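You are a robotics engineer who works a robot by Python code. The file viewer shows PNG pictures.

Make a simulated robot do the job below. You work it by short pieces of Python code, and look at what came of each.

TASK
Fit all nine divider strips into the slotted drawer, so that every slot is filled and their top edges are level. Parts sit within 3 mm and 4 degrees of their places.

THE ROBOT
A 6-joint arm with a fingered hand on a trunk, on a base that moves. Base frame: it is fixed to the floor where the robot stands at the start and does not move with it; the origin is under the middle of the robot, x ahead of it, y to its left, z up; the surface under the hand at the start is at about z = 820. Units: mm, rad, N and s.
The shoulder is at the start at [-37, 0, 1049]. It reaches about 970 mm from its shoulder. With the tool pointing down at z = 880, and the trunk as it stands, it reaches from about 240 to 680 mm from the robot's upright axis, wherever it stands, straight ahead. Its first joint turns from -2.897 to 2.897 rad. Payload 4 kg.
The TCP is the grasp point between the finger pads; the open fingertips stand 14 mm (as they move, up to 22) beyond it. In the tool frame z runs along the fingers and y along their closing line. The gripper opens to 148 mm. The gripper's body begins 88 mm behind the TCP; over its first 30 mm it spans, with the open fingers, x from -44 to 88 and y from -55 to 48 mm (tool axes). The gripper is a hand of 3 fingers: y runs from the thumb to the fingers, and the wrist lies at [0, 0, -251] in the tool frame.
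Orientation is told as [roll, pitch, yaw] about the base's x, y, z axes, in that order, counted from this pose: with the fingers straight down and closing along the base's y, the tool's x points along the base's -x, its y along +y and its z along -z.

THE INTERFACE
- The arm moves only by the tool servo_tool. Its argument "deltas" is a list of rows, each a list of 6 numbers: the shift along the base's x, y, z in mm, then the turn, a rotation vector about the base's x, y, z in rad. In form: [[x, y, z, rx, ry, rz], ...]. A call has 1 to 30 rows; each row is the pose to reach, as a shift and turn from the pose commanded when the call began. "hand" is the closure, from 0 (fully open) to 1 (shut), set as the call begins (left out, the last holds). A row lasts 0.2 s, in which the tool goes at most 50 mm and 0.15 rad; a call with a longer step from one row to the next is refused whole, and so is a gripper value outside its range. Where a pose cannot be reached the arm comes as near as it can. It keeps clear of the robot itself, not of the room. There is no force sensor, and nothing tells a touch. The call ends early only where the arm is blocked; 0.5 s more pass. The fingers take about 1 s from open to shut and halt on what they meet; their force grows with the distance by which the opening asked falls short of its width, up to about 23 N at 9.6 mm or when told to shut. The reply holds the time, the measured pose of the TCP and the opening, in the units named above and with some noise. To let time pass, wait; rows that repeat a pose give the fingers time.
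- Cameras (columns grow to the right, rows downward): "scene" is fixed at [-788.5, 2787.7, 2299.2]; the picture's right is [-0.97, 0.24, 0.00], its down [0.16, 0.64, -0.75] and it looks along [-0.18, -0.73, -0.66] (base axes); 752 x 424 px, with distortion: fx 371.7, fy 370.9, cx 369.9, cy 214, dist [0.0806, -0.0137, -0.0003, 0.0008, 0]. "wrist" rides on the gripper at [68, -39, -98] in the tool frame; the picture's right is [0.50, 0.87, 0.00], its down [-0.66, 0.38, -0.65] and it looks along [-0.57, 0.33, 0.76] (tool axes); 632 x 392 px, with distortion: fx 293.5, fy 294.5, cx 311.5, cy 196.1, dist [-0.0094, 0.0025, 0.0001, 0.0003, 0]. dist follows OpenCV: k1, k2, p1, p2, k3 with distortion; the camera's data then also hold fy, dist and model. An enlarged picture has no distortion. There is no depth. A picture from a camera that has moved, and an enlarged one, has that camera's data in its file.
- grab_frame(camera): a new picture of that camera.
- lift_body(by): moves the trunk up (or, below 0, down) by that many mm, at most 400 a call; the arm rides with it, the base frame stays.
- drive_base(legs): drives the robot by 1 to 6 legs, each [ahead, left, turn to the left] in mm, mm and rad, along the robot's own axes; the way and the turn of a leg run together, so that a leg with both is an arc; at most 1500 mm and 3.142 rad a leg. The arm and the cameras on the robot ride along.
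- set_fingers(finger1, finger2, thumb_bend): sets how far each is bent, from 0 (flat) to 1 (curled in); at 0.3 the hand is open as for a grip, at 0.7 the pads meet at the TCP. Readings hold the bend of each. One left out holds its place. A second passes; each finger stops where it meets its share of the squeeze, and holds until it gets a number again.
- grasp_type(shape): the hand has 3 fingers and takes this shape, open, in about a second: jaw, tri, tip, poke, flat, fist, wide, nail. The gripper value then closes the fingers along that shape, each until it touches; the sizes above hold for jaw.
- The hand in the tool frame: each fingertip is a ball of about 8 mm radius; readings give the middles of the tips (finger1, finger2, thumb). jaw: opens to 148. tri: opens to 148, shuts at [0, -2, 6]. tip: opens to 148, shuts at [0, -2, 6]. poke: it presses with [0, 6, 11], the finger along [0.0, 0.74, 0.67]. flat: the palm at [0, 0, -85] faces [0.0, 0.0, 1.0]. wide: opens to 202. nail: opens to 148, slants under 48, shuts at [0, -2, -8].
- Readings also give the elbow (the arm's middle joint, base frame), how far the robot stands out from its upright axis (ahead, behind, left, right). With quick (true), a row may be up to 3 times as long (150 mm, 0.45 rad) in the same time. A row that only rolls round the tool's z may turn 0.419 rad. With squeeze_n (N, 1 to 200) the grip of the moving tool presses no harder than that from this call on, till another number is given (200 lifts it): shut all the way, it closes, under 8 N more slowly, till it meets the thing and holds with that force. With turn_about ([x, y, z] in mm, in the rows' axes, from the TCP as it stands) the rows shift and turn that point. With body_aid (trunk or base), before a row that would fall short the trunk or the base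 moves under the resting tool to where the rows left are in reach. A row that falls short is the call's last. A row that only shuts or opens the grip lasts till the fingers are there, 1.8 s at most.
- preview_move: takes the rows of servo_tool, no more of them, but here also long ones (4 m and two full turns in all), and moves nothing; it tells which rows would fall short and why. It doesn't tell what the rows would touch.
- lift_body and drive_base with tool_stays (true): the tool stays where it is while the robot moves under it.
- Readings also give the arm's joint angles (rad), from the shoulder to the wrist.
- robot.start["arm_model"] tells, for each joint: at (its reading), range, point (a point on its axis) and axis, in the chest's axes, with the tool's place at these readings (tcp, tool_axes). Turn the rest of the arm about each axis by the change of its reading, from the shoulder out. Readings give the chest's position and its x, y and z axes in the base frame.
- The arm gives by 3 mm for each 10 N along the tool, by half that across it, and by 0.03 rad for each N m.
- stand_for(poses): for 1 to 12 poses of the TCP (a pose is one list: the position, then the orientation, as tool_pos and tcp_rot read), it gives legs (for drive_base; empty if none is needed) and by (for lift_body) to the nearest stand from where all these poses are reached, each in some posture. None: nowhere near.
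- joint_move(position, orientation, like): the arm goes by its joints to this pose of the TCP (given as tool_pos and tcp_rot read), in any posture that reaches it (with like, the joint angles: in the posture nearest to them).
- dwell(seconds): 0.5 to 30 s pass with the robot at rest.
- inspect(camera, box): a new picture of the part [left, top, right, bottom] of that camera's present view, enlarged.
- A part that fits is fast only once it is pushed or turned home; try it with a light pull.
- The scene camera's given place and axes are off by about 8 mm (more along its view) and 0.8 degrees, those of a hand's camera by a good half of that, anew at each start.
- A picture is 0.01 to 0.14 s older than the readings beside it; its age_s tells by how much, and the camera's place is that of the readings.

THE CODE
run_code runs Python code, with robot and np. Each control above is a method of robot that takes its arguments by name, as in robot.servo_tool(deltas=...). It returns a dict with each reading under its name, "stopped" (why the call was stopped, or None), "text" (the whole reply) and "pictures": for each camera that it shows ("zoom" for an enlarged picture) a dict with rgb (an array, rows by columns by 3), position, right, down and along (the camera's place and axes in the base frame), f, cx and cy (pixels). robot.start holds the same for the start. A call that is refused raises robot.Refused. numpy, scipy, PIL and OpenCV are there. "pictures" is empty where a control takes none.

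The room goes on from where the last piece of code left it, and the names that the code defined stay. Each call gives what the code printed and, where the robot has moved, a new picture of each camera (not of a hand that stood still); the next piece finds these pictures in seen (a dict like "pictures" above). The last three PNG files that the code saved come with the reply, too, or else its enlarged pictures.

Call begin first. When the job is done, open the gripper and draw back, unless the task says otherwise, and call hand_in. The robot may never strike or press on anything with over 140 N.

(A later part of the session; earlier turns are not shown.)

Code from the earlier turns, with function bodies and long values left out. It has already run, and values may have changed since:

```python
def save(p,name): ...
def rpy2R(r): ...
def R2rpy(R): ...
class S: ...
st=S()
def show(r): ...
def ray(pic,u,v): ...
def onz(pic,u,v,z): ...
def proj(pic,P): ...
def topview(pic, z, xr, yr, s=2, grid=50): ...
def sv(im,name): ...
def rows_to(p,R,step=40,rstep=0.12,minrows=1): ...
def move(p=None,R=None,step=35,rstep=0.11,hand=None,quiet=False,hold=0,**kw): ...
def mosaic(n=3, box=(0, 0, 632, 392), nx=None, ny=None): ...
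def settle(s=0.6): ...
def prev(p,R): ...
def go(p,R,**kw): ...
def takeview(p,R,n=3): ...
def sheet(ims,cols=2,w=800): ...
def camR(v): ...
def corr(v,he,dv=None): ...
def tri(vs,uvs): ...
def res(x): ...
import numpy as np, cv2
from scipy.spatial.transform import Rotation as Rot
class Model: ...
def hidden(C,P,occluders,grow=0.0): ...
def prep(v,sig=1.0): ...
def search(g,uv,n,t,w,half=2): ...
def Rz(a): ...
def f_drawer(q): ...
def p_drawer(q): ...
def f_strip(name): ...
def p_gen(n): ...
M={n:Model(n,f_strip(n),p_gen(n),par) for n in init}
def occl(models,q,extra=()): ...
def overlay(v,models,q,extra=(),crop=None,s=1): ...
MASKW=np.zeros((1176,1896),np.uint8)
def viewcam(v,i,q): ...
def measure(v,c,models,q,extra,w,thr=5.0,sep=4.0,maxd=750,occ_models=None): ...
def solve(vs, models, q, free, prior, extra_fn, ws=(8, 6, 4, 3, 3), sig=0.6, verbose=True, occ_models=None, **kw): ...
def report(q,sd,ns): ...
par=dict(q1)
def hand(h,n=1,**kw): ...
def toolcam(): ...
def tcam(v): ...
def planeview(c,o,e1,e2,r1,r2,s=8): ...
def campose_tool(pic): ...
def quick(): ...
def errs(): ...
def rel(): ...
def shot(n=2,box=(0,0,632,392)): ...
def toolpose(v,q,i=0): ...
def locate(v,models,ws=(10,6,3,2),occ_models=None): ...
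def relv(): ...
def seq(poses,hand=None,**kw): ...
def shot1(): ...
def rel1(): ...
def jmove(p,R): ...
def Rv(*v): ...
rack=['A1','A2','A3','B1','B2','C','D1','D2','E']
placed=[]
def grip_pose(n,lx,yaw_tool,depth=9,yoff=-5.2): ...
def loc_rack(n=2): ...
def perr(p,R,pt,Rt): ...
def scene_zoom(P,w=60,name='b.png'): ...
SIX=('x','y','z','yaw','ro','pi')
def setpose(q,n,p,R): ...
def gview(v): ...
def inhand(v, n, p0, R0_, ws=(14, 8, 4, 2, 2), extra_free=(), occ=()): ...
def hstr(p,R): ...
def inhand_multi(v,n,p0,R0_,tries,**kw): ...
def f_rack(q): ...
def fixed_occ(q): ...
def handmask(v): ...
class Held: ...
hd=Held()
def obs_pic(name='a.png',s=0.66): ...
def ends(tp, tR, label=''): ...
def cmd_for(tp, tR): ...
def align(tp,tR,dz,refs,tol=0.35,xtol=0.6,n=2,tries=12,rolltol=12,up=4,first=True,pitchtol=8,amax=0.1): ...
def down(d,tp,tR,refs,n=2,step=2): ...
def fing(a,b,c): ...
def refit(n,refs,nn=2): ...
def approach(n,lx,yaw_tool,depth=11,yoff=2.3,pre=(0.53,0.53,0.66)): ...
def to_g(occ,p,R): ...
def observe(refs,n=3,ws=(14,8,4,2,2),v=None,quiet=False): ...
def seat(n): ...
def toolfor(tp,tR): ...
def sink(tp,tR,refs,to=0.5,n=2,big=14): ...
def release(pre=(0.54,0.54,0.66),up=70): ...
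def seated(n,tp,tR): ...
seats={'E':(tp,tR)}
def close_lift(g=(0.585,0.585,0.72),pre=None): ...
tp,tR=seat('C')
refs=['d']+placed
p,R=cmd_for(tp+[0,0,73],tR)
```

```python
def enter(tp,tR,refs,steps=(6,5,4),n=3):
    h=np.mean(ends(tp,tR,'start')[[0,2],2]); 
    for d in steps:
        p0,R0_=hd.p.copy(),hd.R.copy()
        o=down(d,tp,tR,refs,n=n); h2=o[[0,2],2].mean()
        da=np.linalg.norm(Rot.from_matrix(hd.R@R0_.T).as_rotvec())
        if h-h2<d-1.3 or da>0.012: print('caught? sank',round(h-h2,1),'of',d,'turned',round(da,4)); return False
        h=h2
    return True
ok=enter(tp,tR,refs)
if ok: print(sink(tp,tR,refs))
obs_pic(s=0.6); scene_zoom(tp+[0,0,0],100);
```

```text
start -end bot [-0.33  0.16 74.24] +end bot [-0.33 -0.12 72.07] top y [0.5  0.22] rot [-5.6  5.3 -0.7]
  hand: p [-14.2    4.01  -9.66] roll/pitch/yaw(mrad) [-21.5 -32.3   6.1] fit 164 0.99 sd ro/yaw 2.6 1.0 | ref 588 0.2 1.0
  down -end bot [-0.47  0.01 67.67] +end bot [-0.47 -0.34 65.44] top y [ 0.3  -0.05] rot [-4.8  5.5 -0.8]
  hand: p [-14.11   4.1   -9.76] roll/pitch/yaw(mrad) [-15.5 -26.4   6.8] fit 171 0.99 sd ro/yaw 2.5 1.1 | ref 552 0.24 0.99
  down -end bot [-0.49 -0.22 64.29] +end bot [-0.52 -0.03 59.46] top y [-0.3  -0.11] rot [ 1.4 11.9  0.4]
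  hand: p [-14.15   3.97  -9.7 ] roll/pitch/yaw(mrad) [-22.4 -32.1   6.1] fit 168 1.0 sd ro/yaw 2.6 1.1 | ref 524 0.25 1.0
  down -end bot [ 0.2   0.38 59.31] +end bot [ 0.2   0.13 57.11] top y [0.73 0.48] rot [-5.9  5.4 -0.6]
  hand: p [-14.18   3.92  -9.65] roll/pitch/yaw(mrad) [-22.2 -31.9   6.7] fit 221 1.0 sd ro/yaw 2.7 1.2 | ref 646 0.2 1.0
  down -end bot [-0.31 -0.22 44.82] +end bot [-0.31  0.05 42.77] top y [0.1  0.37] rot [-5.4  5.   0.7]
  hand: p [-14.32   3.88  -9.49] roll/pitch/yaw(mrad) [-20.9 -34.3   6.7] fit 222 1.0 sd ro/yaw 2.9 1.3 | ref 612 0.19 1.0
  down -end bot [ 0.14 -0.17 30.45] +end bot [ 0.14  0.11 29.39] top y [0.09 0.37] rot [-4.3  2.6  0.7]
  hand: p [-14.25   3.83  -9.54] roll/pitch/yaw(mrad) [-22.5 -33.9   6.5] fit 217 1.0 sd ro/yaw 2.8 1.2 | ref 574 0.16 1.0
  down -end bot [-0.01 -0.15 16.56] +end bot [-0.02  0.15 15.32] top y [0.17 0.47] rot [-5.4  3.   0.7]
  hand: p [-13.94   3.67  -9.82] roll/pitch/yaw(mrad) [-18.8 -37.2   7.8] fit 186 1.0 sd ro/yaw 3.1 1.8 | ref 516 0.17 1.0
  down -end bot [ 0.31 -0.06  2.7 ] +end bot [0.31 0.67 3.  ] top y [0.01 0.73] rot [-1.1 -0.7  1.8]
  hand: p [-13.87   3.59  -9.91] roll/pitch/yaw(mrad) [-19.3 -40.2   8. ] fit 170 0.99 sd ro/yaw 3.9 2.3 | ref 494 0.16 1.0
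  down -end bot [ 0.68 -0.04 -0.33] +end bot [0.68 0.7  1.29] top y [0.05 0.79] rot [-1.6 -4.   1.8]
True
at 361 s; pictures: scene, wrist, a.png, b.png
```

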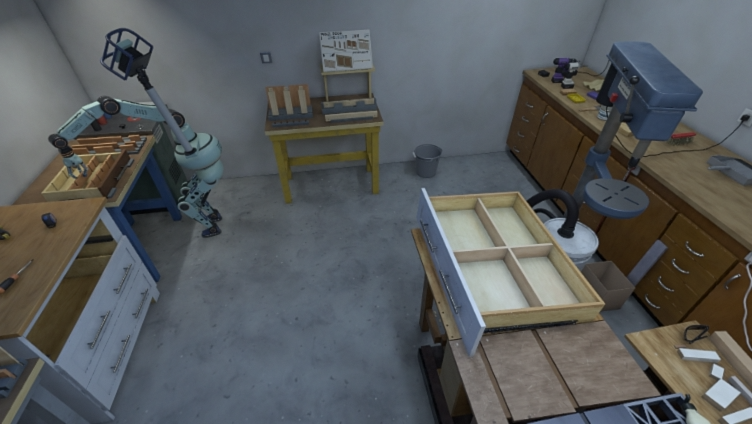

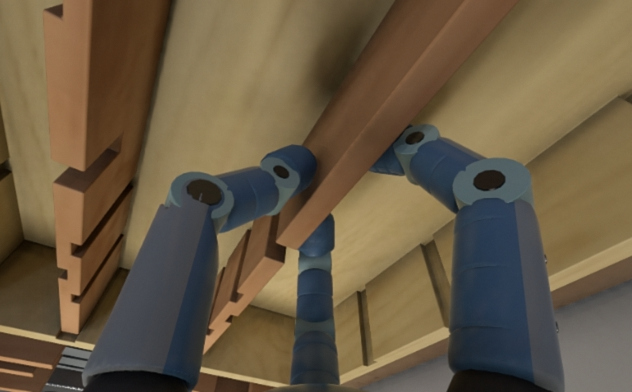

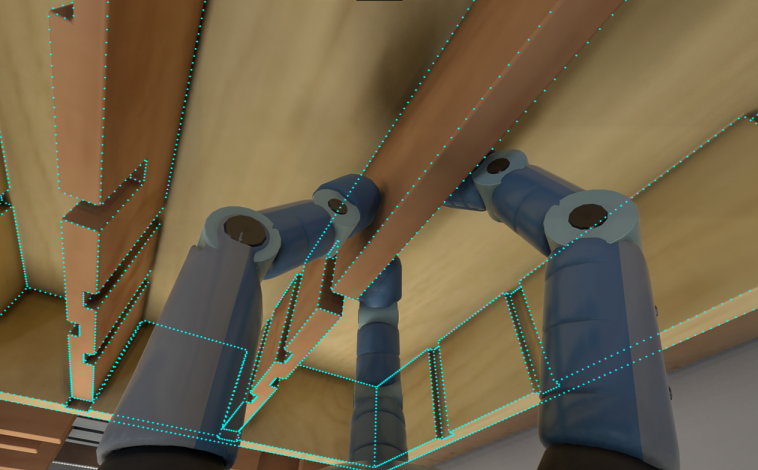

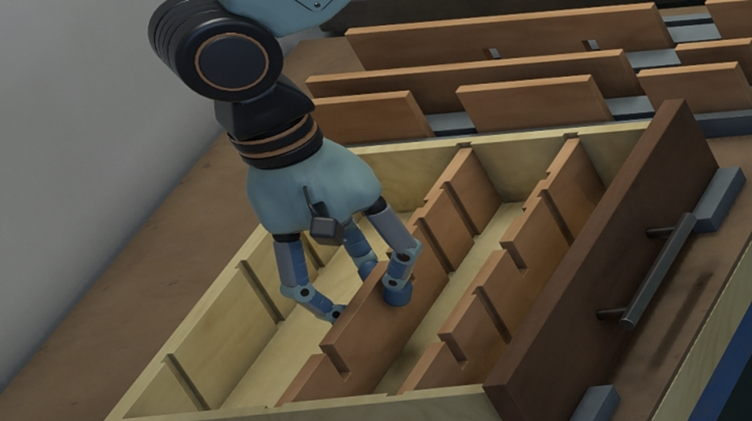

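```python
o=down(2,tp,tR,refs,n=2)
move(st.p+[0,0,1],quiet=True)
release(up=110)
def survey(poses,names=None,extra=()):
    robot.grasp_type(shape='wide'); vs={}
    for p,R in poses:
        r=go(p,R,quiet=True); assert r is not None; settle(0.8); v=mosaic(3); v['mask']=MASKW; vs[len(vs)]=v
    survey.vs=vs
    return resurvey(names,extra)
def resurvey(names=None,extra=()):
    vs=survey.vs; names=names or placed
    vf=['v%d_%d'%(i,j) for i in vs for j in range(6)]; pr={n:(0,1.0 if int(n[-1])<3 else 0.003) for n in vf}
    fr=[n+s for n in names for s in SIX]+list(extra)
    q,sd=solve(vs,[M[k] for k in ['d']+placed],par,vf+fr,pr,fixed_occ,ws=(10,6,3,2),verbose=False); print(np.round(solve.info,2))
    par.update({k:q[k] for k in fr}); survey.q=q; survey.sd=sd
    for n in names: seated(n,*seats[n])
    for k in extra: print(k,round(q[k],2),round(sd[k],2))
    print('views',np.round([[q['v%d_%d'%(i,j)] for j in range(3)] for i in vs],1).tolist())
SV=[([470,380,1040],[0,0,-1.5]),([420,250,1050],[0,0,-0.1]),([470,260,1040],[0,0,1.2])]
survey(SV,extra=['H'])
sv(sheet([survey.vs[i]['rgb'] for i in (0,2)],1,1200),'a.png')
```

```text
hand: p [-13.9    3.6  -10.22] roll/pitch/yaw(mrad) [-18.5 -40.4   8.2] fit 174 0.99 sd ro/yaw 4.0 2.3 | ref 503 0.18 1.0
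  down -end bot [ 0.71 -0.07 -0.36] +end bot [0.71 0.77 1.4 ] top y [0.03 0.87] rot [-1.6 -4.3  2.1]
set 0.54 0.54 0.66 -> [0.54, 0.54, 0.65] [[32.8, 19.1, 6.1], [-32.8, 19.5, 5.8], [0.0, -14.8, 6.5]] 32.8
[4414.      0.15    1.  ]
  E seated -end bot [-0.28  0.64 -0.15] +end bot [-0.28  0.68 -0.52] top y [0.4  0.44] rot [4.  0.9 0.1]
  C seated -end bot [-0.36 -0.25 -0.46] +end bot [-0.36 -0.2  -0.29] top y [-0.31 -0.26] rot [ 0.9 -0.4  0.1]
H 59.02 0.25
views [[1.0, -0.2, -0.2], [-0.6, -0.5, -0.0], [0.2, -0.1, -0.4]]
at 378 s; pictures: scene, wrist, a.png
```

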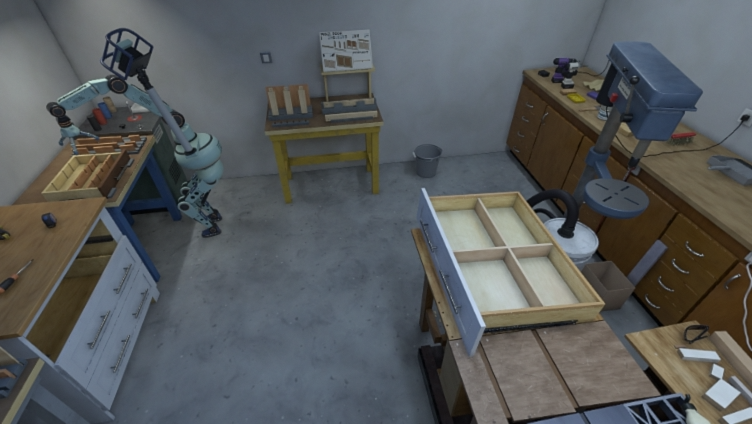

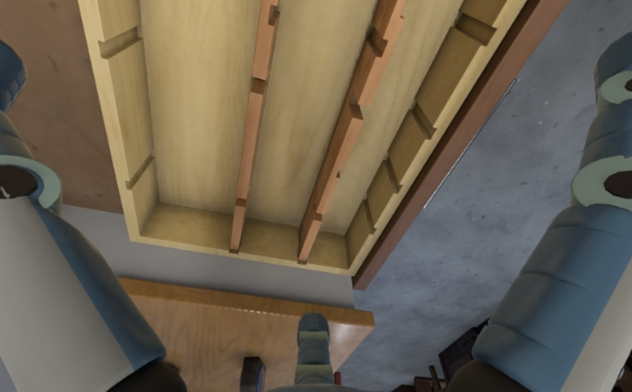

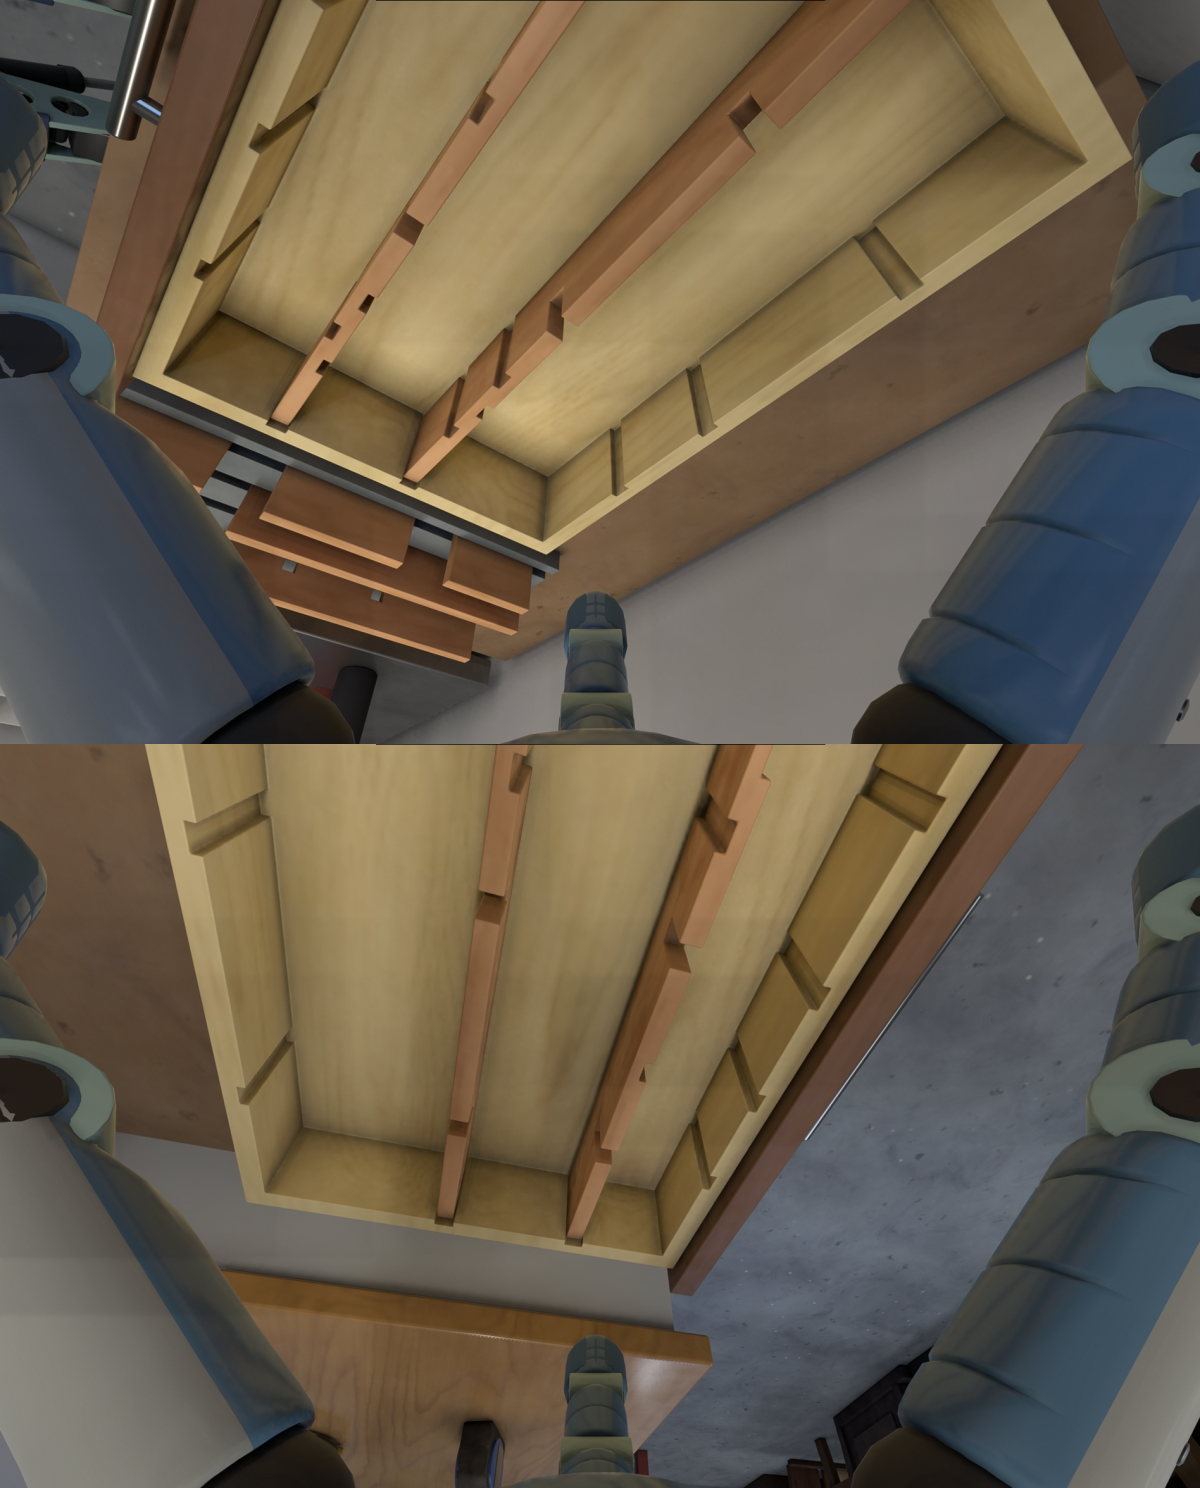

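```python
par['H']=60.
_seat=seat
def seat(n):
    p,R=_seat(n); return p+[0,0,-0.35],R
seats={'E':seat('E'),'C':seat('C')}
tp,tR=seat('X4')
for dz in (130,70,0):
    print(dz,prev(tp+tR@np.array([-25,0,dz-8]),[0,0,-0.104])[:150])
go([470,150,1030],[0,0,0.3]); robot.grasp_type(shape='jaw'); hand(0.7,2)
approach('D1',-25,-0.104,depth=8,yoff=2.6,pre=(0.54,0.54,0.66))
close_lift(g=(0.605,0.605,0.712)); obs_pic(s=0.8)
```

```text
130 every row is in reach
fingertips at the last pose, as now bent (base frame): [[395.0, 489.0, 1021.0], [582.0, 471.0, 1021.0], [471.0, 317.0, 1024.0]]
70 every row is in reach
fingertips at the last pose, as now bent (base frame): [[395.0, 489.0, 961.0], [582.0, 471.0, 961.0], [471.0, 317.0, 964.0]]
0 every row is in reach
fingertips at the last pose, as now bent (base frame): [[395.0, 489.0, 891.0], [582.0, 471.0, 891.0], [471.0, 317.0, 894.0]]
cmd [ 470.  150. 1030.] [0.  0.  0.3] meas [469.6, 149.0, 1030.6] [-0.001, -0.004, 0.302] w 200.1
hand 0.7 w 42.1 [0.58, 0.58, 0.59] [[24.5, 15.6, 6.0], [-24.8, 14.9, 6.0], [-0.2, -29.4, 5.8]] None
cmd [ 506.8 -158.2  987.9] [ 0.     0.    -0.104] meas [506.8, -159.2, 987.9] [0.0, 0.0, -0.103] w 42.5
set 0.54 0.54 0.66 -> [0.54, 0.54, 0.66] [[32.2, 19.1, 6.0], [-33.7, 18.6, 5.5], [-0.2, -16.1, 6.2]] 32.4
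hover err [ 0.31  0.88 -0.71 -2.94 -1.03  2.35] [481.     0.12   1.  ]
grip err [-0.02 -0.31  0.47 -3.28 -2.05  2.18] [393.     0.15   1.  ] [[32.2, 19.1, 6.0], [-33.7, 18.6, 5.5], [0.2, -14.6, 6.1]]
in tool p [-25.02   2.83  -7.49] roll/pitch/yaw(mrad) [-1.2  2.2 -2.1]
set 0.605 0.605 0.712 -> [0.6, 0.6, 0.7] [[22.3, 14.5, 5.6], [-22.1, 13.6, 5.6], [0.3, -7.5, 6.6]] 16.1
  hand: p [-25.28   2.79  -8.56] roll/pitch/yaw(mrad) [22.4 11.3  0.9] fit 128 1.0 sd ro/yaw 6.7 3.8 | ref 241 0.19 1.0
  closed -end bot [-0.11  0.91  2.01] +end bot [-0.12  1.65 -0.48] top y [-0.43  0.31] rot [22.3  8.7  2.5]
  hand: p [-25.39   2.44  -8.51] roll/pitch/yaw(mrad) [24.  27.4 -0.1] fit 140 1.0 sd ro/yaw 3.7 2.0 | ref 238 0.24 1.0
  +10 -end bot [-0.47  0.57 14.85] +end bot [-0.57  0.95  7.39] top y [-0.87 -0.49] rot [23.9 25.9  1. ]
  hand: p [-25.35   2.49  -8.41] roll/pitch/yaw(mrad) [27.7 27.8  6. ] fit 166 1.0 sd ro/yaw 2.9 1.8 | ref 262 0.19 0.99
  +25 -end bot [-1.46 -0.05 30.08] +end bot [-1.58  2.3  22.05] top y [-1.73  0.61] rot [28.2 28.1  7.8]
[[22.9, 13.8, 4.7], [-22.1, 14.1, 4.6], [0.6, -8.2, 5.0]]
at 396 s; pictures: scene, wrist, a.png
```

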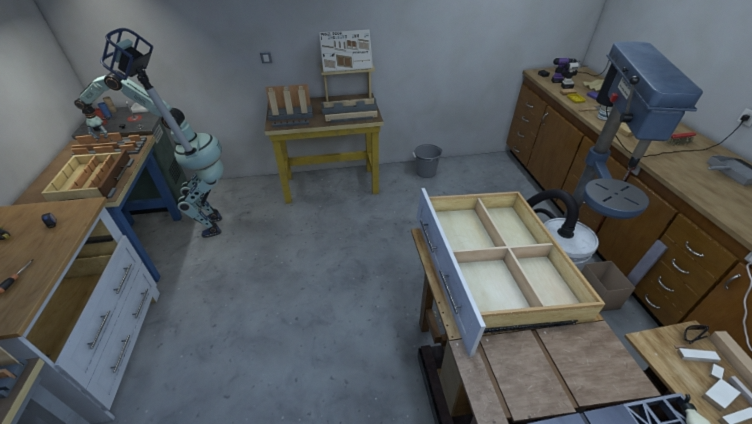

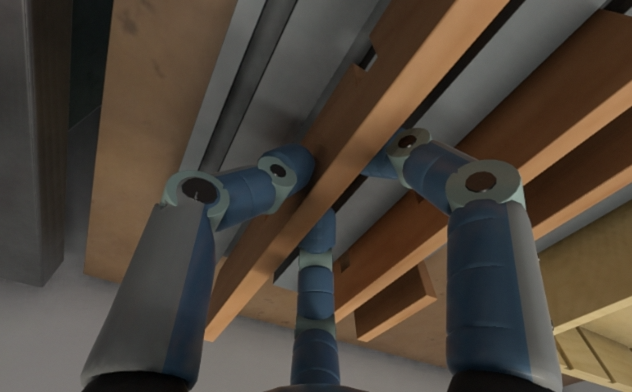

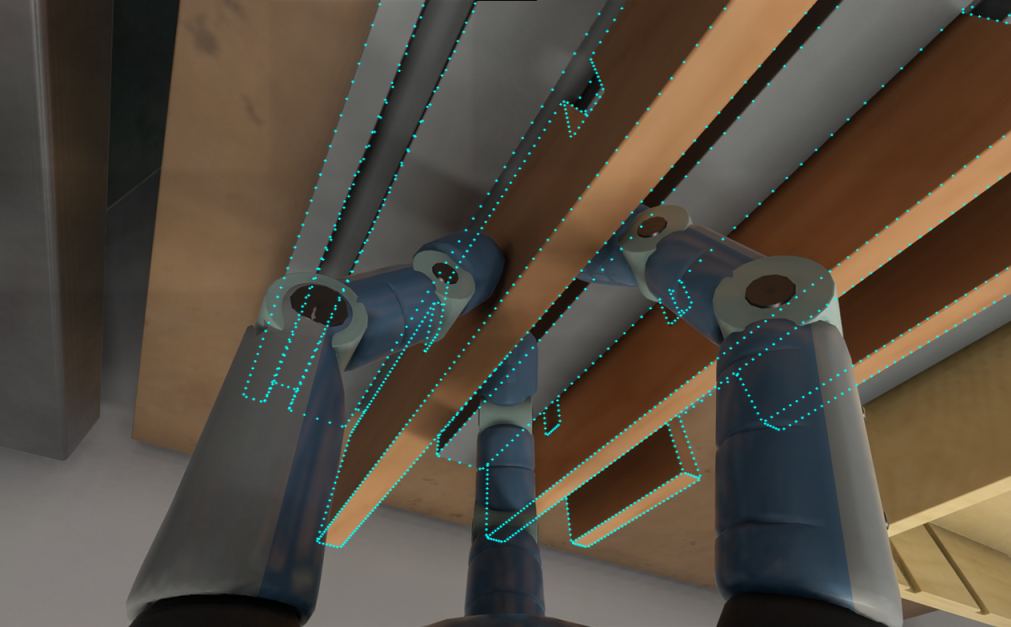

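```python
def carry(tp,tR,via=(),dz=73):
    move([st.p[0],st.p[1],1010],step=15,quiet=True)
    for p,R in via: assert go(p,R,step=25,rstep=0.08,quiet=True) is not None
    p,R=toolfor(tp+[0,0,100],tR); assert go([p[0],p[1],1005],R,step=25,rstep=0.08,quiet=True) is not None; assert go(p,R,step=10) is not None; settle(0.6)
    observe(['d']+placed,n=3); o=ends(tp,tR); assert abs(o[:,:2]).max()<8
    p,R=cmd_for(tp+[0,0,dz],tR); move(p,R,step=6); settle(0.5)
tp,tR=seat('X4'); seats['D1']=(tp,tR); refs=['d']+placed
carry(tp,tR,via=[([480,100,1010],st.R)])
tq=tp+tR@np.array([-0.08,-0.1,0])
print(align(tq,tR,73,refs,tol=0.35,xtol=0.35,n=3,tries=10)); obs_pic(); print(st.last['fingertips']); scene_zoom(tp+[0,0,30],100);
```

```text
cmd [481.9 423.3 979.2] [-0.027 -0.028 -0.109] meas [481.8, 422.9, 979.7] [-0.023, -0.029, -0.107] w 15.8
  hand: p [-25.6    1.84  -8.72] roll/pitch/yaw(mrad) [44.9 39.7  8. ] fit 141 0.99 sd ro/yaw 2.6 1.5 | ref 409 0.14 1.0
   -end bot [ -0.77   0.83 102.41] +end bot [-0.79  2.38 99.11] top y [-0.5   1.05] rot [22.1 11.6  5.3]
cmd [482.  422.9 951.2] [-0.05  -0.04  -0.114] meas [483.3, 423.1, 949.7] [-0.049, -0.038, -0.113] w 15.7
  hand: p [-25.58   1.83  -8.74] roll/pitch/yaw(mrad) [45.3 39.9  8.2] fit 128 0.99 sd ro/yaw 2.8 1.5 | ref 385 0.17 1.0
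  try0 -end bot [ 0.5   0.49 72.51] +end bot [ 0.5  -0.68 72.27] top y [ 0.66 -0.51] rot [-2.8  0.8 -4.1]
  hand: p [-25.59   1.77  -8.78] roll/pitch/yaw(mrad) [46.6 40.8  8.1] fit 124 1.0 sd ro/yaw 2.8 1.5 | ref 353 0.15 1.0
  try1 -end bot [ 0.26 -0.56 73.02] +end bot [ 0.26  0.45 73.61] top y [-0.56  0.45] rot [-0.  -2.1  3.5]
  hand: p [-25.62   1.76  -8.75] roll/pitch/yaw(mrad) [47.2 41.8  8.2] fit 139 0.99 sd ro/yaw 2.3 1.4 | ref 388 0.15 1.0
  try2 -end bot [-0.04 -0.42 73.84] +end bot [-0.04 -0.41 72.38] top y [-0.31 -0.3 ] rot [-1.8  5.1  0. ]
  hand: p [-25.62   1.77  -8.73] roll/pitch/yaw(mrad) [47.1 41.9  8.2] fit 131 0.99 sd ro/yaw 2.5 1.4 | ref 389 0.16 0.99
  try3 -end bot [ 0.14  0.04 73.93] +end bot [ 0.13  0.03 72.45] top y [0.15 0.14] rot [-1.8  5.1 -0. ]
True
[[21.3, 13.4, 3.5], [-20.5, 14.2, 4.9], [0.6, -8.2, 5.0]]
at 414 s; pictures: scene, wrist, a.png, b.png
```

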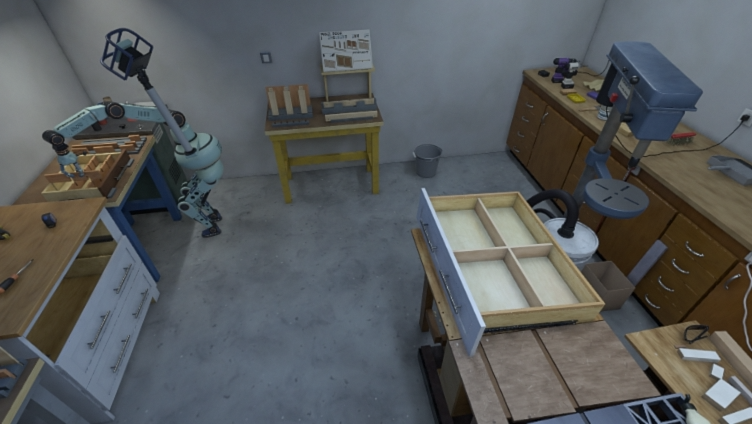

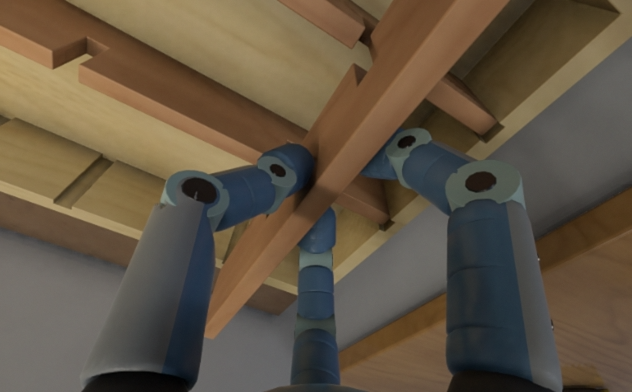

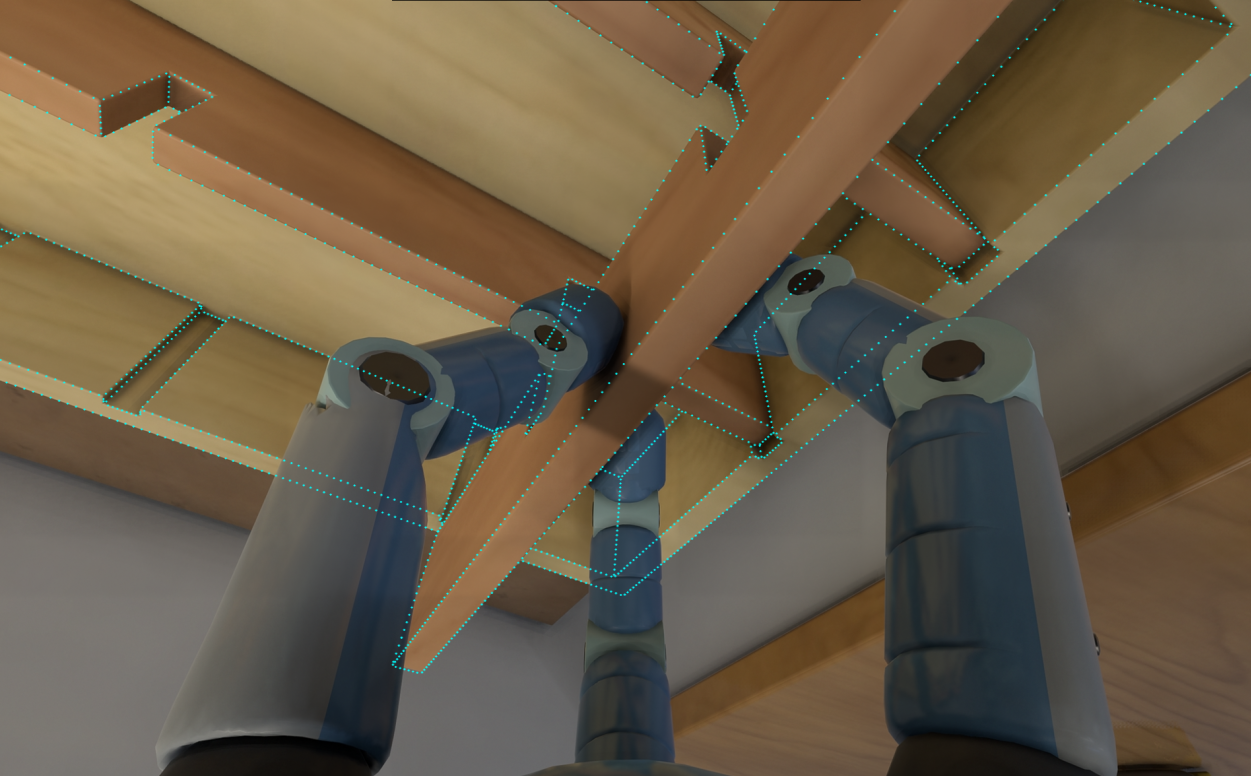

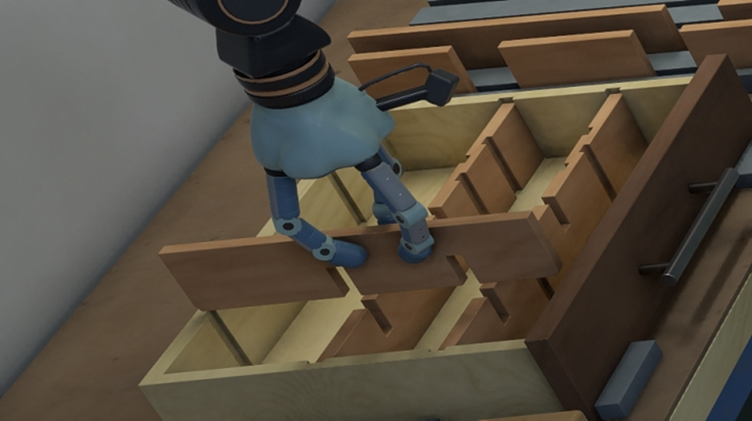

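```python
ok=enter(tq,tR,refs,steps=(6,5,6))
if ok: print(sink(tq,tR,refs,to=33,n=3,big=12))
obs_pic(s=0.5)
```

```text
start -end bot [ 0.14  0.04 73.93] +end bot [ 0.13  0.03 72.45] top y [0.15 0.14] rot [-1.8  5.1 -0. ]
  hand: p [-25.62   1.77  -8.74] roll/pitch/yaw(mrad) [47.3 41.9  8.2] fit 132 1.0 sd ro/yaw 2.6 1.4 | ref 363 0.13 1.0
  down -end bot [ 0.14  0.18 67.24] +end bot [ 0.14  0.19 65.73] top y [0.29 0.29] rot [-1.8  5.3  0. ]
  hand: p [-25.63   1.82  -8.65] roll/pitch/yaw(mrad) [45.9 41.9  7.8] fit 140 1.0 sd ro/yaw 2.7 1.4 | ref 373 0.14 1.0
  down -end bot [-0.38  0.49 62.05] +end bot [-0.39  0.31 60.58] top y [0.69 0.5 ] rot [-3.3  5.1 -0.6]
  hand: p [-25.62   1.78  -8.69] roll/pitch/yaw(mrad) [47.3 41.8  8. ] fit 132 0.98 sd ro/yaw 2.6 1.6 | ref 361 0.14 1.0
  down -end bot [-0.47 -0.21 56.31] +end bot [-0.47 -0.27 54.79] top y [-0.11 -0.17] rot [-1.7  5.3 -0.2]
  hand: p [-25.58   1.9   -8.44] roll/pitch/yaw(mrad) [46.4 42.9  8.4] fit 131 1.0 sd ro/yaw 2.7 1.6 | ref 341 0.15 1.0
  down -end bot [-0.32  0.16 44.22] +end bot [-0.33  0.13 42.45] top y [0.31 0.28] rot [-2.5  6.2 -0.1]
  hand: p [-25.65   2.03  -8.19] roll/pitch/yaw(mrad) [45.4 43.4  8.5] fit 134 1.0 sd ro/yaw 2.5 1.3 | ref 305 0.15 1.0
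  down -end bot [-0.35  0.16 33.83] +end bot [-0.36  0.19 31.84] top y [0.38 0.41] rot [-3.7  6.9  0.1]
True
at 422 s; pictures: scene, wrist, a.png
```

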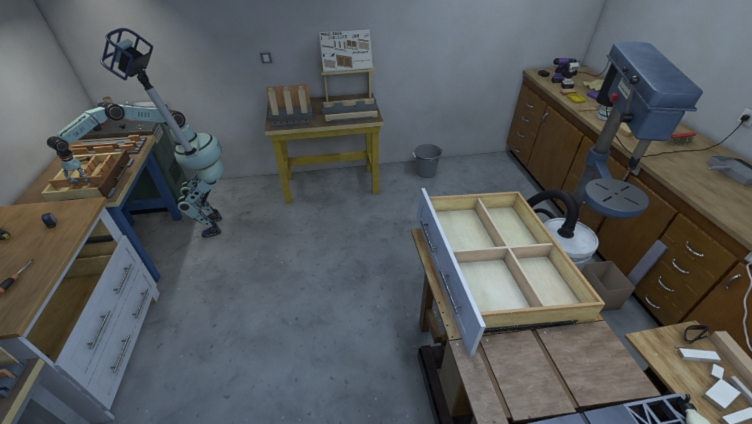

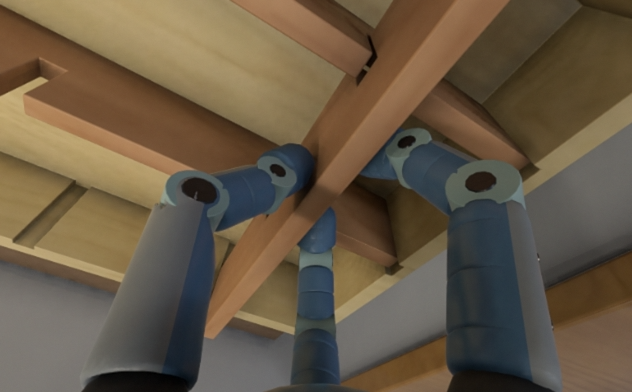

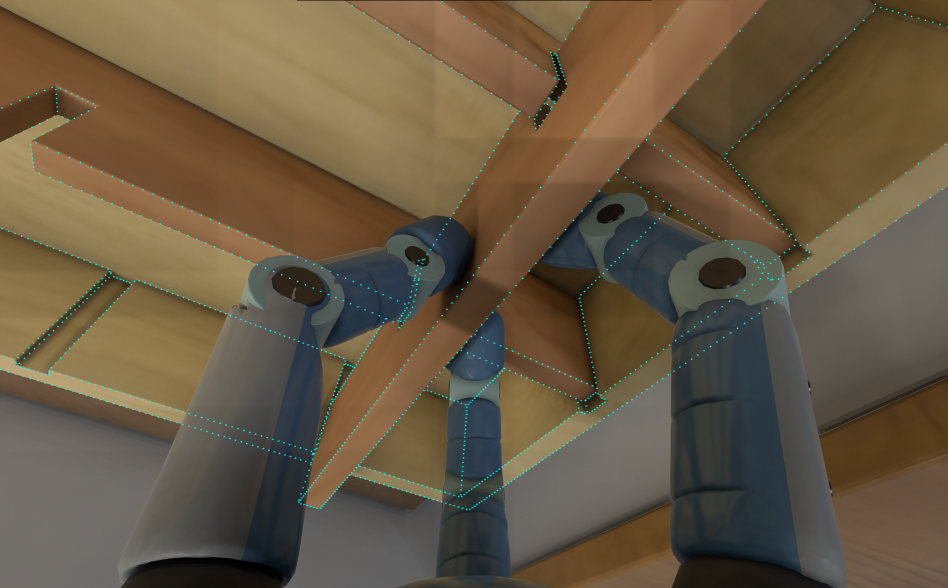

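```python
ok=enter(tq,tR,refs,steps=(5,4))
if ok: print(sink(tq,tR,refs,to=6,n=2,big=10))
obs_pic(s=0.8); scene_zoom(tp+[0,0,10],60);
```

```text
start -end bot [-0.35  0.16 33.83] +end bot [-0.36  0.19 31.84] top y [0.38 0.41] rot [-3.7  6.9  0.1]
  hand: p [-25.53   1.88  -8.39] roll/pitch/yaw(mrad) [47.6 36.9  6.4] fit 132 0.99 sd ro/yaw 2.4 1.4 | ref 309 0.14 1.0
  down -end bot [ 0.03  0.2  28.42] +end bot [ 0.03 -0.21 28.53] top y [ 0.25 -0.16] rot [-0.9 -0.4 -1.4]
  hand: p [-25.6    1.81  -8.3 ] roll/pitch/yaw(mrad) [49.  43.6  8.3] fit 142 1.0 sd ro/yaw 2.2 1.4 | ref 265 0.15 1.0
  down -end bot [-0.31 -0.13 24.99] +end bot [-0.32 -0.11 22.92] top y [-0.13 -0.11] rot [-0.   7.2  0.1]
  hand: p [-25.66   1.81  -7.94] roll/pitch/yaw(mrad) [51.1 48.5  8.3] fit 140 1.0 sd ro/yaw 3.0 1.9 | ref 338 0.17 0.99
  down -end bot [-0.27  0.15 16.  ] +end bot [-0.29  0.02 12.65] top y [-0.   -0.14] rot [ 2.6 11.7 -0.5]
  hand: p [-25.23   2.75  -6.41] roll/pitch/yaw(mrad) [39.2 53.9 15.7] fit 138 1.0 sd ro/yaw 3.7 1.9 | ref 329 0.17 1.0
  down -end bot [-0.51 -0.29  9.61] +end bot [-0.57 -0.    3.79] top y [-0.17  0.11] rot [-1.9 20.2  1. ]
True
at 428 s; pictures: scene, wrist, a.png, b.png
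```

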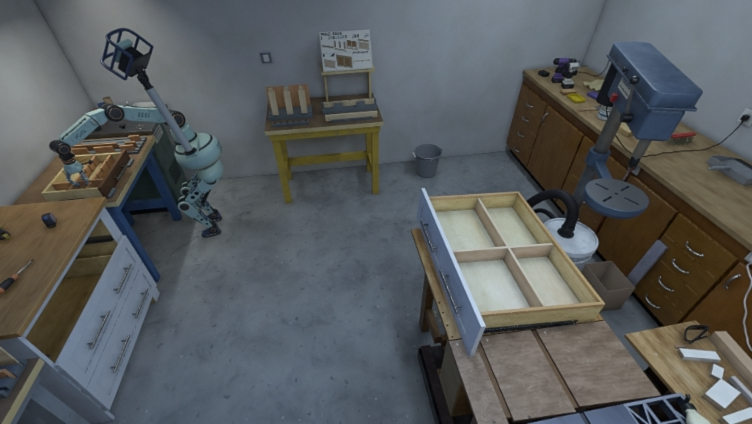

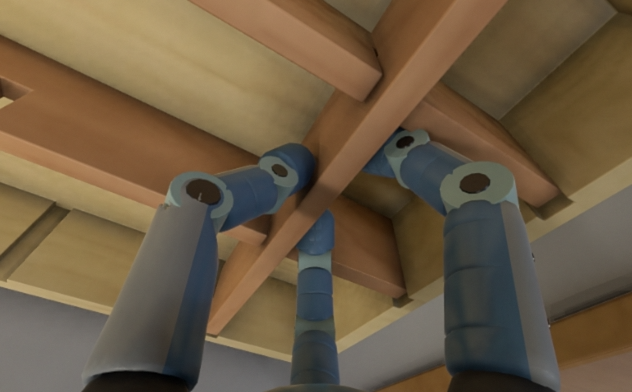

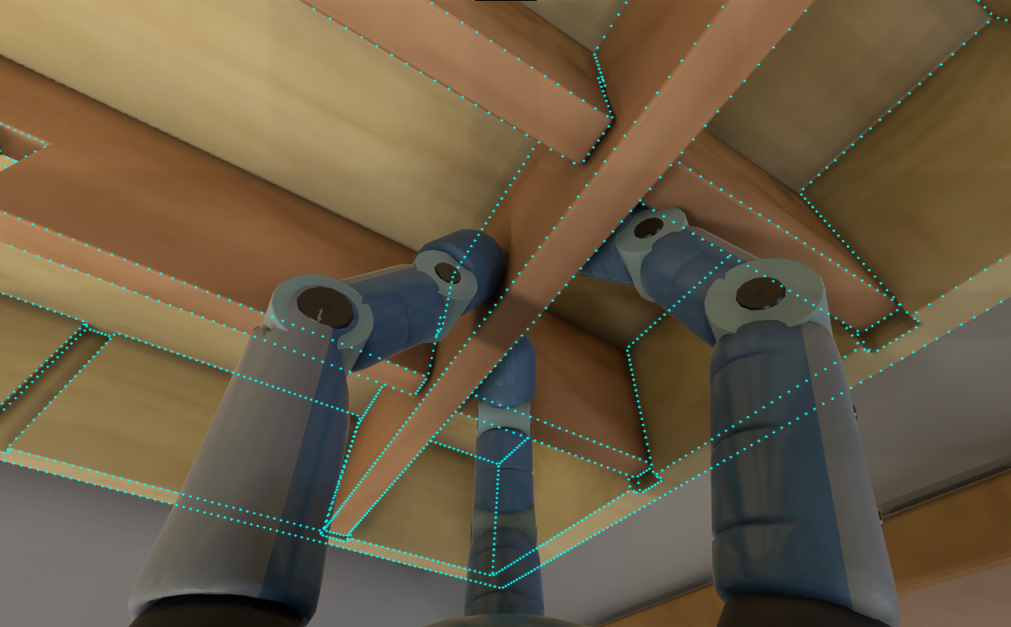

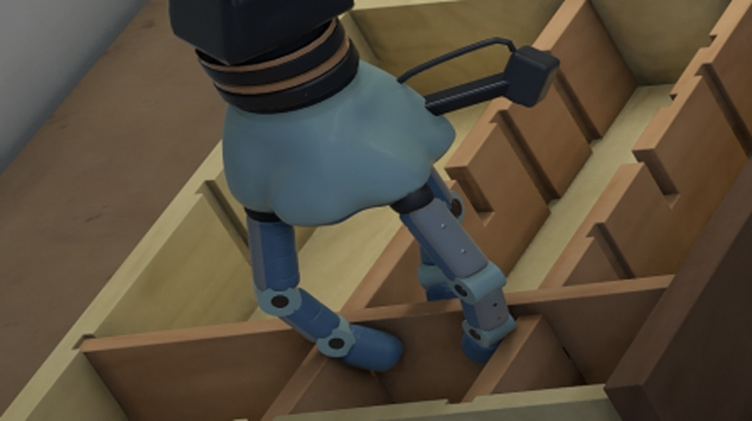

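```python
def release2(thumb=0.665,shift=2.5,up=70,f=None):
    r=robot.set_fingers(thumb_bend=float(thumb)) if f is None else robot.set_fingers(finger1=f,finger2=f,thumb_bend=float(thumb)); st.last=r; print(r['fingertips'])
    d=st.R@np.array([0,shift,0]); d[2]=1
    move(st.p+d,step=2,quiet=True); settle(0.5)
    setpose(par,hd.n,*seats[hd.n]); placed.append(hd.n)
    move(st.p+[0,0,25],step=5,quiet=True); move(st.p+[0,0,up-25],step=15,quiet=True); settle(0.5)
release2(up=80); refit('D1',['d']+placed,3); seated('D1',tp,tR)
sv(cv2.resize(overlay(viewcam(refit.v,0,refit.q),[M[k] for k in ['d']+placed],par,fixed_occ(par)),None,fx=.66,fy=.66,interpolation=cv2.INTER_AREA),'a.png'); scene_zoom(tp+[0,0,10],70);
```

```text
[[21.8, 11.7, 5.8], [-21.7, 11.9, 5.6], [0.0, -17.4, 6.0]]
D1 moved by [-0.05 -0.52 -0.1   0.33  2.55  1.46] (455, np.float64(0.2078530755985179), np.float64(1.0))
  D1 seated -end bot [-0.08 -0.42  0.11] +end bot [-0.08 -0.32 -0.31] top y [-0.57 -0.48] rot [2.5 1.5 0.3]
at 433 s; pictures: scene, wrist, a.png, b.png
```

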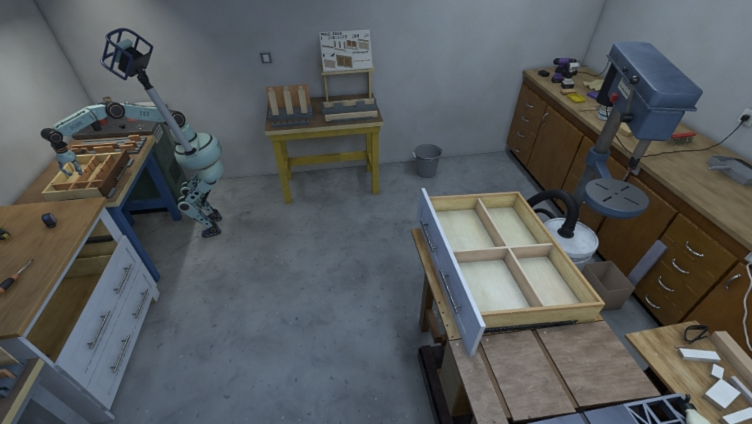

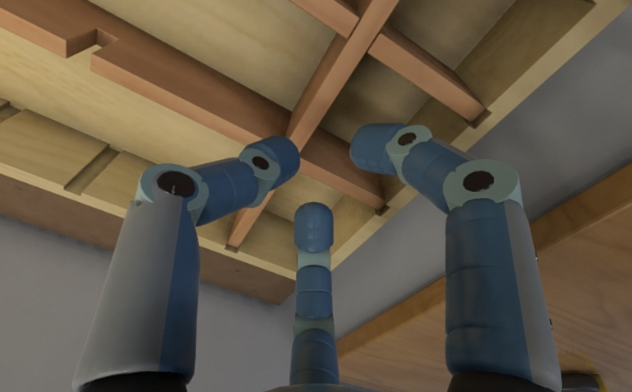

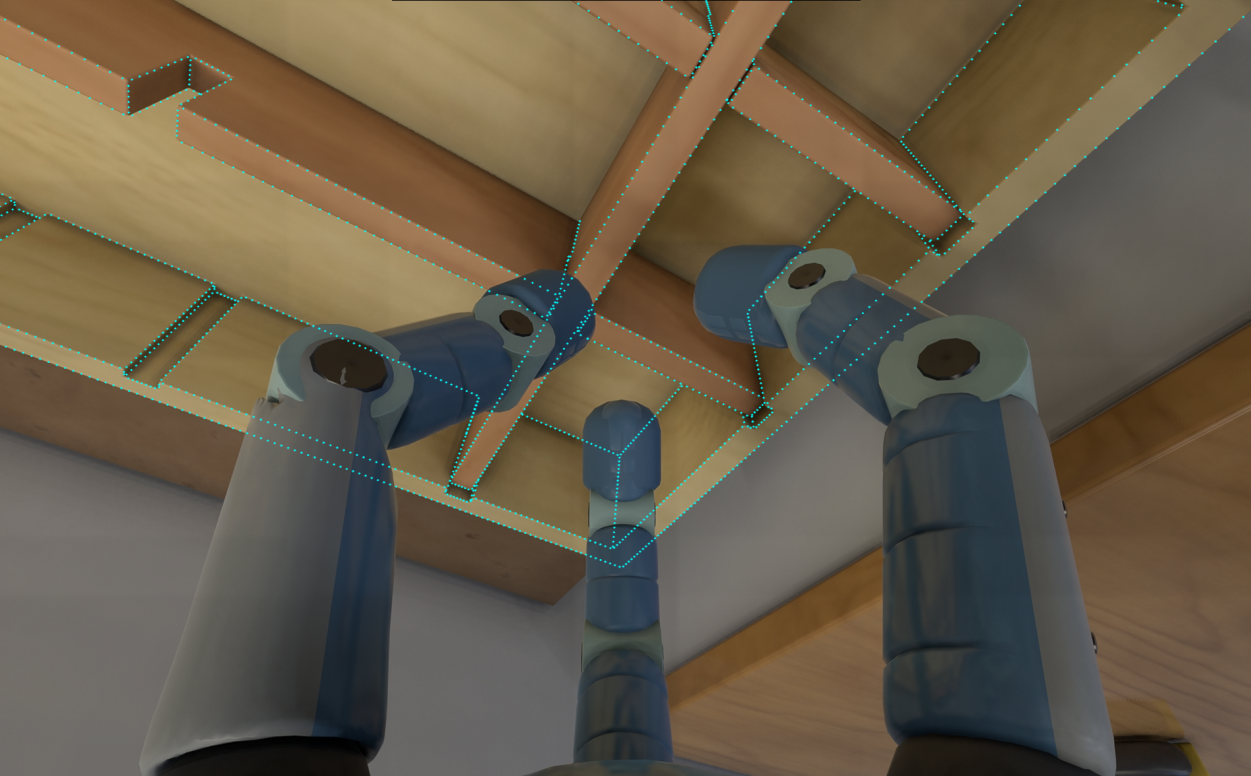

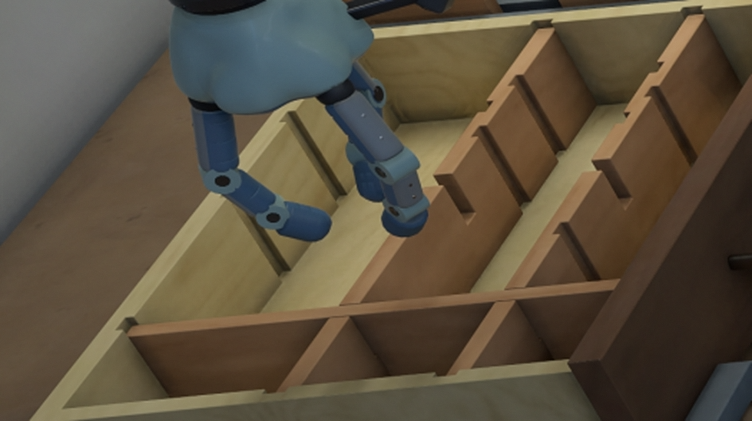

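```python
def check(poses,names=None):
    vs={}
    for p,R in poses:
        r=go(p,R,quiet=True); assert r is not None; settle(0.6); vs[len(vs)]=shot(3)
    survey.vs=vs; resurvey(names)
fing(0.1,0.1,0.1)
check([([450,300,1000],[0,0,-0.3]),([470,300,1000],[0,0,-1.6])])
hand(0.7,2)
go([500,100,1010],[0,0,-2.5])
approach('B1',-25,-0.104-np.pi,depth=8,yoff=2.3,pre=(0.54,0.54,0.66))
close_lift(g=(0.605,0.605,0.712)); obs_pic(s=0.7)
```

```text
set 0.1 0.1 0.1 -> [0.31, 0.32, 0.36] [[70.3, 41.1, 3.2], [-69.0, 39.8, 2.5], [-0.2, -82.7, 2.1]] 127.4
[2297.      0.18    1.  ]
  E seated -end bot [0.02 0.4  0.08] +end bot [0.02 0.53 0.53] top y [0.53 0.66] rot [-2.2 -1.1  0.3]
  C seated -end bot [-0.24  0.07  0.2 ] +end bot [-0.24 -0.37 -0.25] top y [0.47 0.04] rot [-6.7  1.1 -1.1]
  D1 seated -end bot [-0.19  0.44 -0.47] +end bot [-0.19 -0.07 -0.31] top y [ 0.26 -0.26] rot [ 3.1 -0.5 -1.8]
views [[-0.2, 0.3, -0.0], [-1.2, -0.1, 0.0]]
hand 0.7 w 120.8 [0.42, 0.41, 0.34] [[51.7, 30.0, 6.7], [-53.5, 30.6, 6.3], [-0.6, -68.7, 5.9]] None
cmd [ 500.  100. 1010.] [ 0.   0.  -2.5] meas [500.4, 99.7, 1009.8] [-0.005, 0.001, -2.501] w 43.4
cmd [566.5 -67.1 988. ] [0.    0.    3.038] meas [567.2, -66.3, 988.1] [-0.004, 0.001, 3.041] w 43.4
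set 0.54 0.54 0.66 -> [0.54, 0.54, 0.66] [[32.0, 18.8, 6.8], [-33.4, 19.2, 6.1], [0.1, -14.9, 6.4]] 32.0
hover err [-0.21  1.48 -0.41  3.79 -0.98  5.21] [575.     0.13   1.  ]
grip err [-0.08  0.61  0.55  3.8  -0.74  5.33] [467.     0.11   1.  ] [[32.0, 18.8, 6.8], [-33.4, 19.2, 6.1], [0.1, -14.9, 6.4]]
in tool p [-24.87   2.74  -7.47] roll/pitch/yaw(mrad) [ 7.6 -0.3 -5.4]
set 0.605 0.605 0.712 -> [0.61, 0.6, 0.69] [[21.1, 14.2, 4.7], [-20.9, 14.0, 6.0], [0.3, -8.3, 6.3]] 16.3
  hand: p [-24.94   2.7   -8.42] roll/pitch/yaw(mrad) [15.2  9.   1. ] fit 137 1.0 sd ro/yaw 6.1 4.2 | ref 317 0.13 1.0
  closed -end bot [-0.33 -0.42  1.52] +end bot [-0.34  1.19 -0.77] top y [-0.92  0.69] rot [8.4 8.  5.6]
  hand: p [-25.3    2.33  -8.1 ] roll/pitch/yaw(mrad) [10.8 35.8 -1.5] fit 147 1.0 sd ro/yaw 3.7 2.2 | ref 289 0.12 1.0
  +10 -end bot [-2.44 -0.16 15.77] +end bot [-2.64  0.63  5.02] top y [-0.35  0.44] rot [ 3.3 37.4  2.7]
  hand: p [-25.06   2.23  -8.47] roll/pitch/yaw(mrad) [13.8 33.2  4.7] fit 177 1.0 sd ro/yaw 2.8 2.3 | ref 317 0.14 1.0
  +25 -end bot [-1.59 -1.2  30.61] +end bot [-1.78  1.64 20.61] top y [-1.57  1.28] rot [ 6.3 34.8  9.8]
[[21.1, 14.2, 4.7], [-20.9, 14.0, 6.0], [0.2, -7.9, 6.0]]
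at 456 s; pictures: scene, wrist, a.png
```

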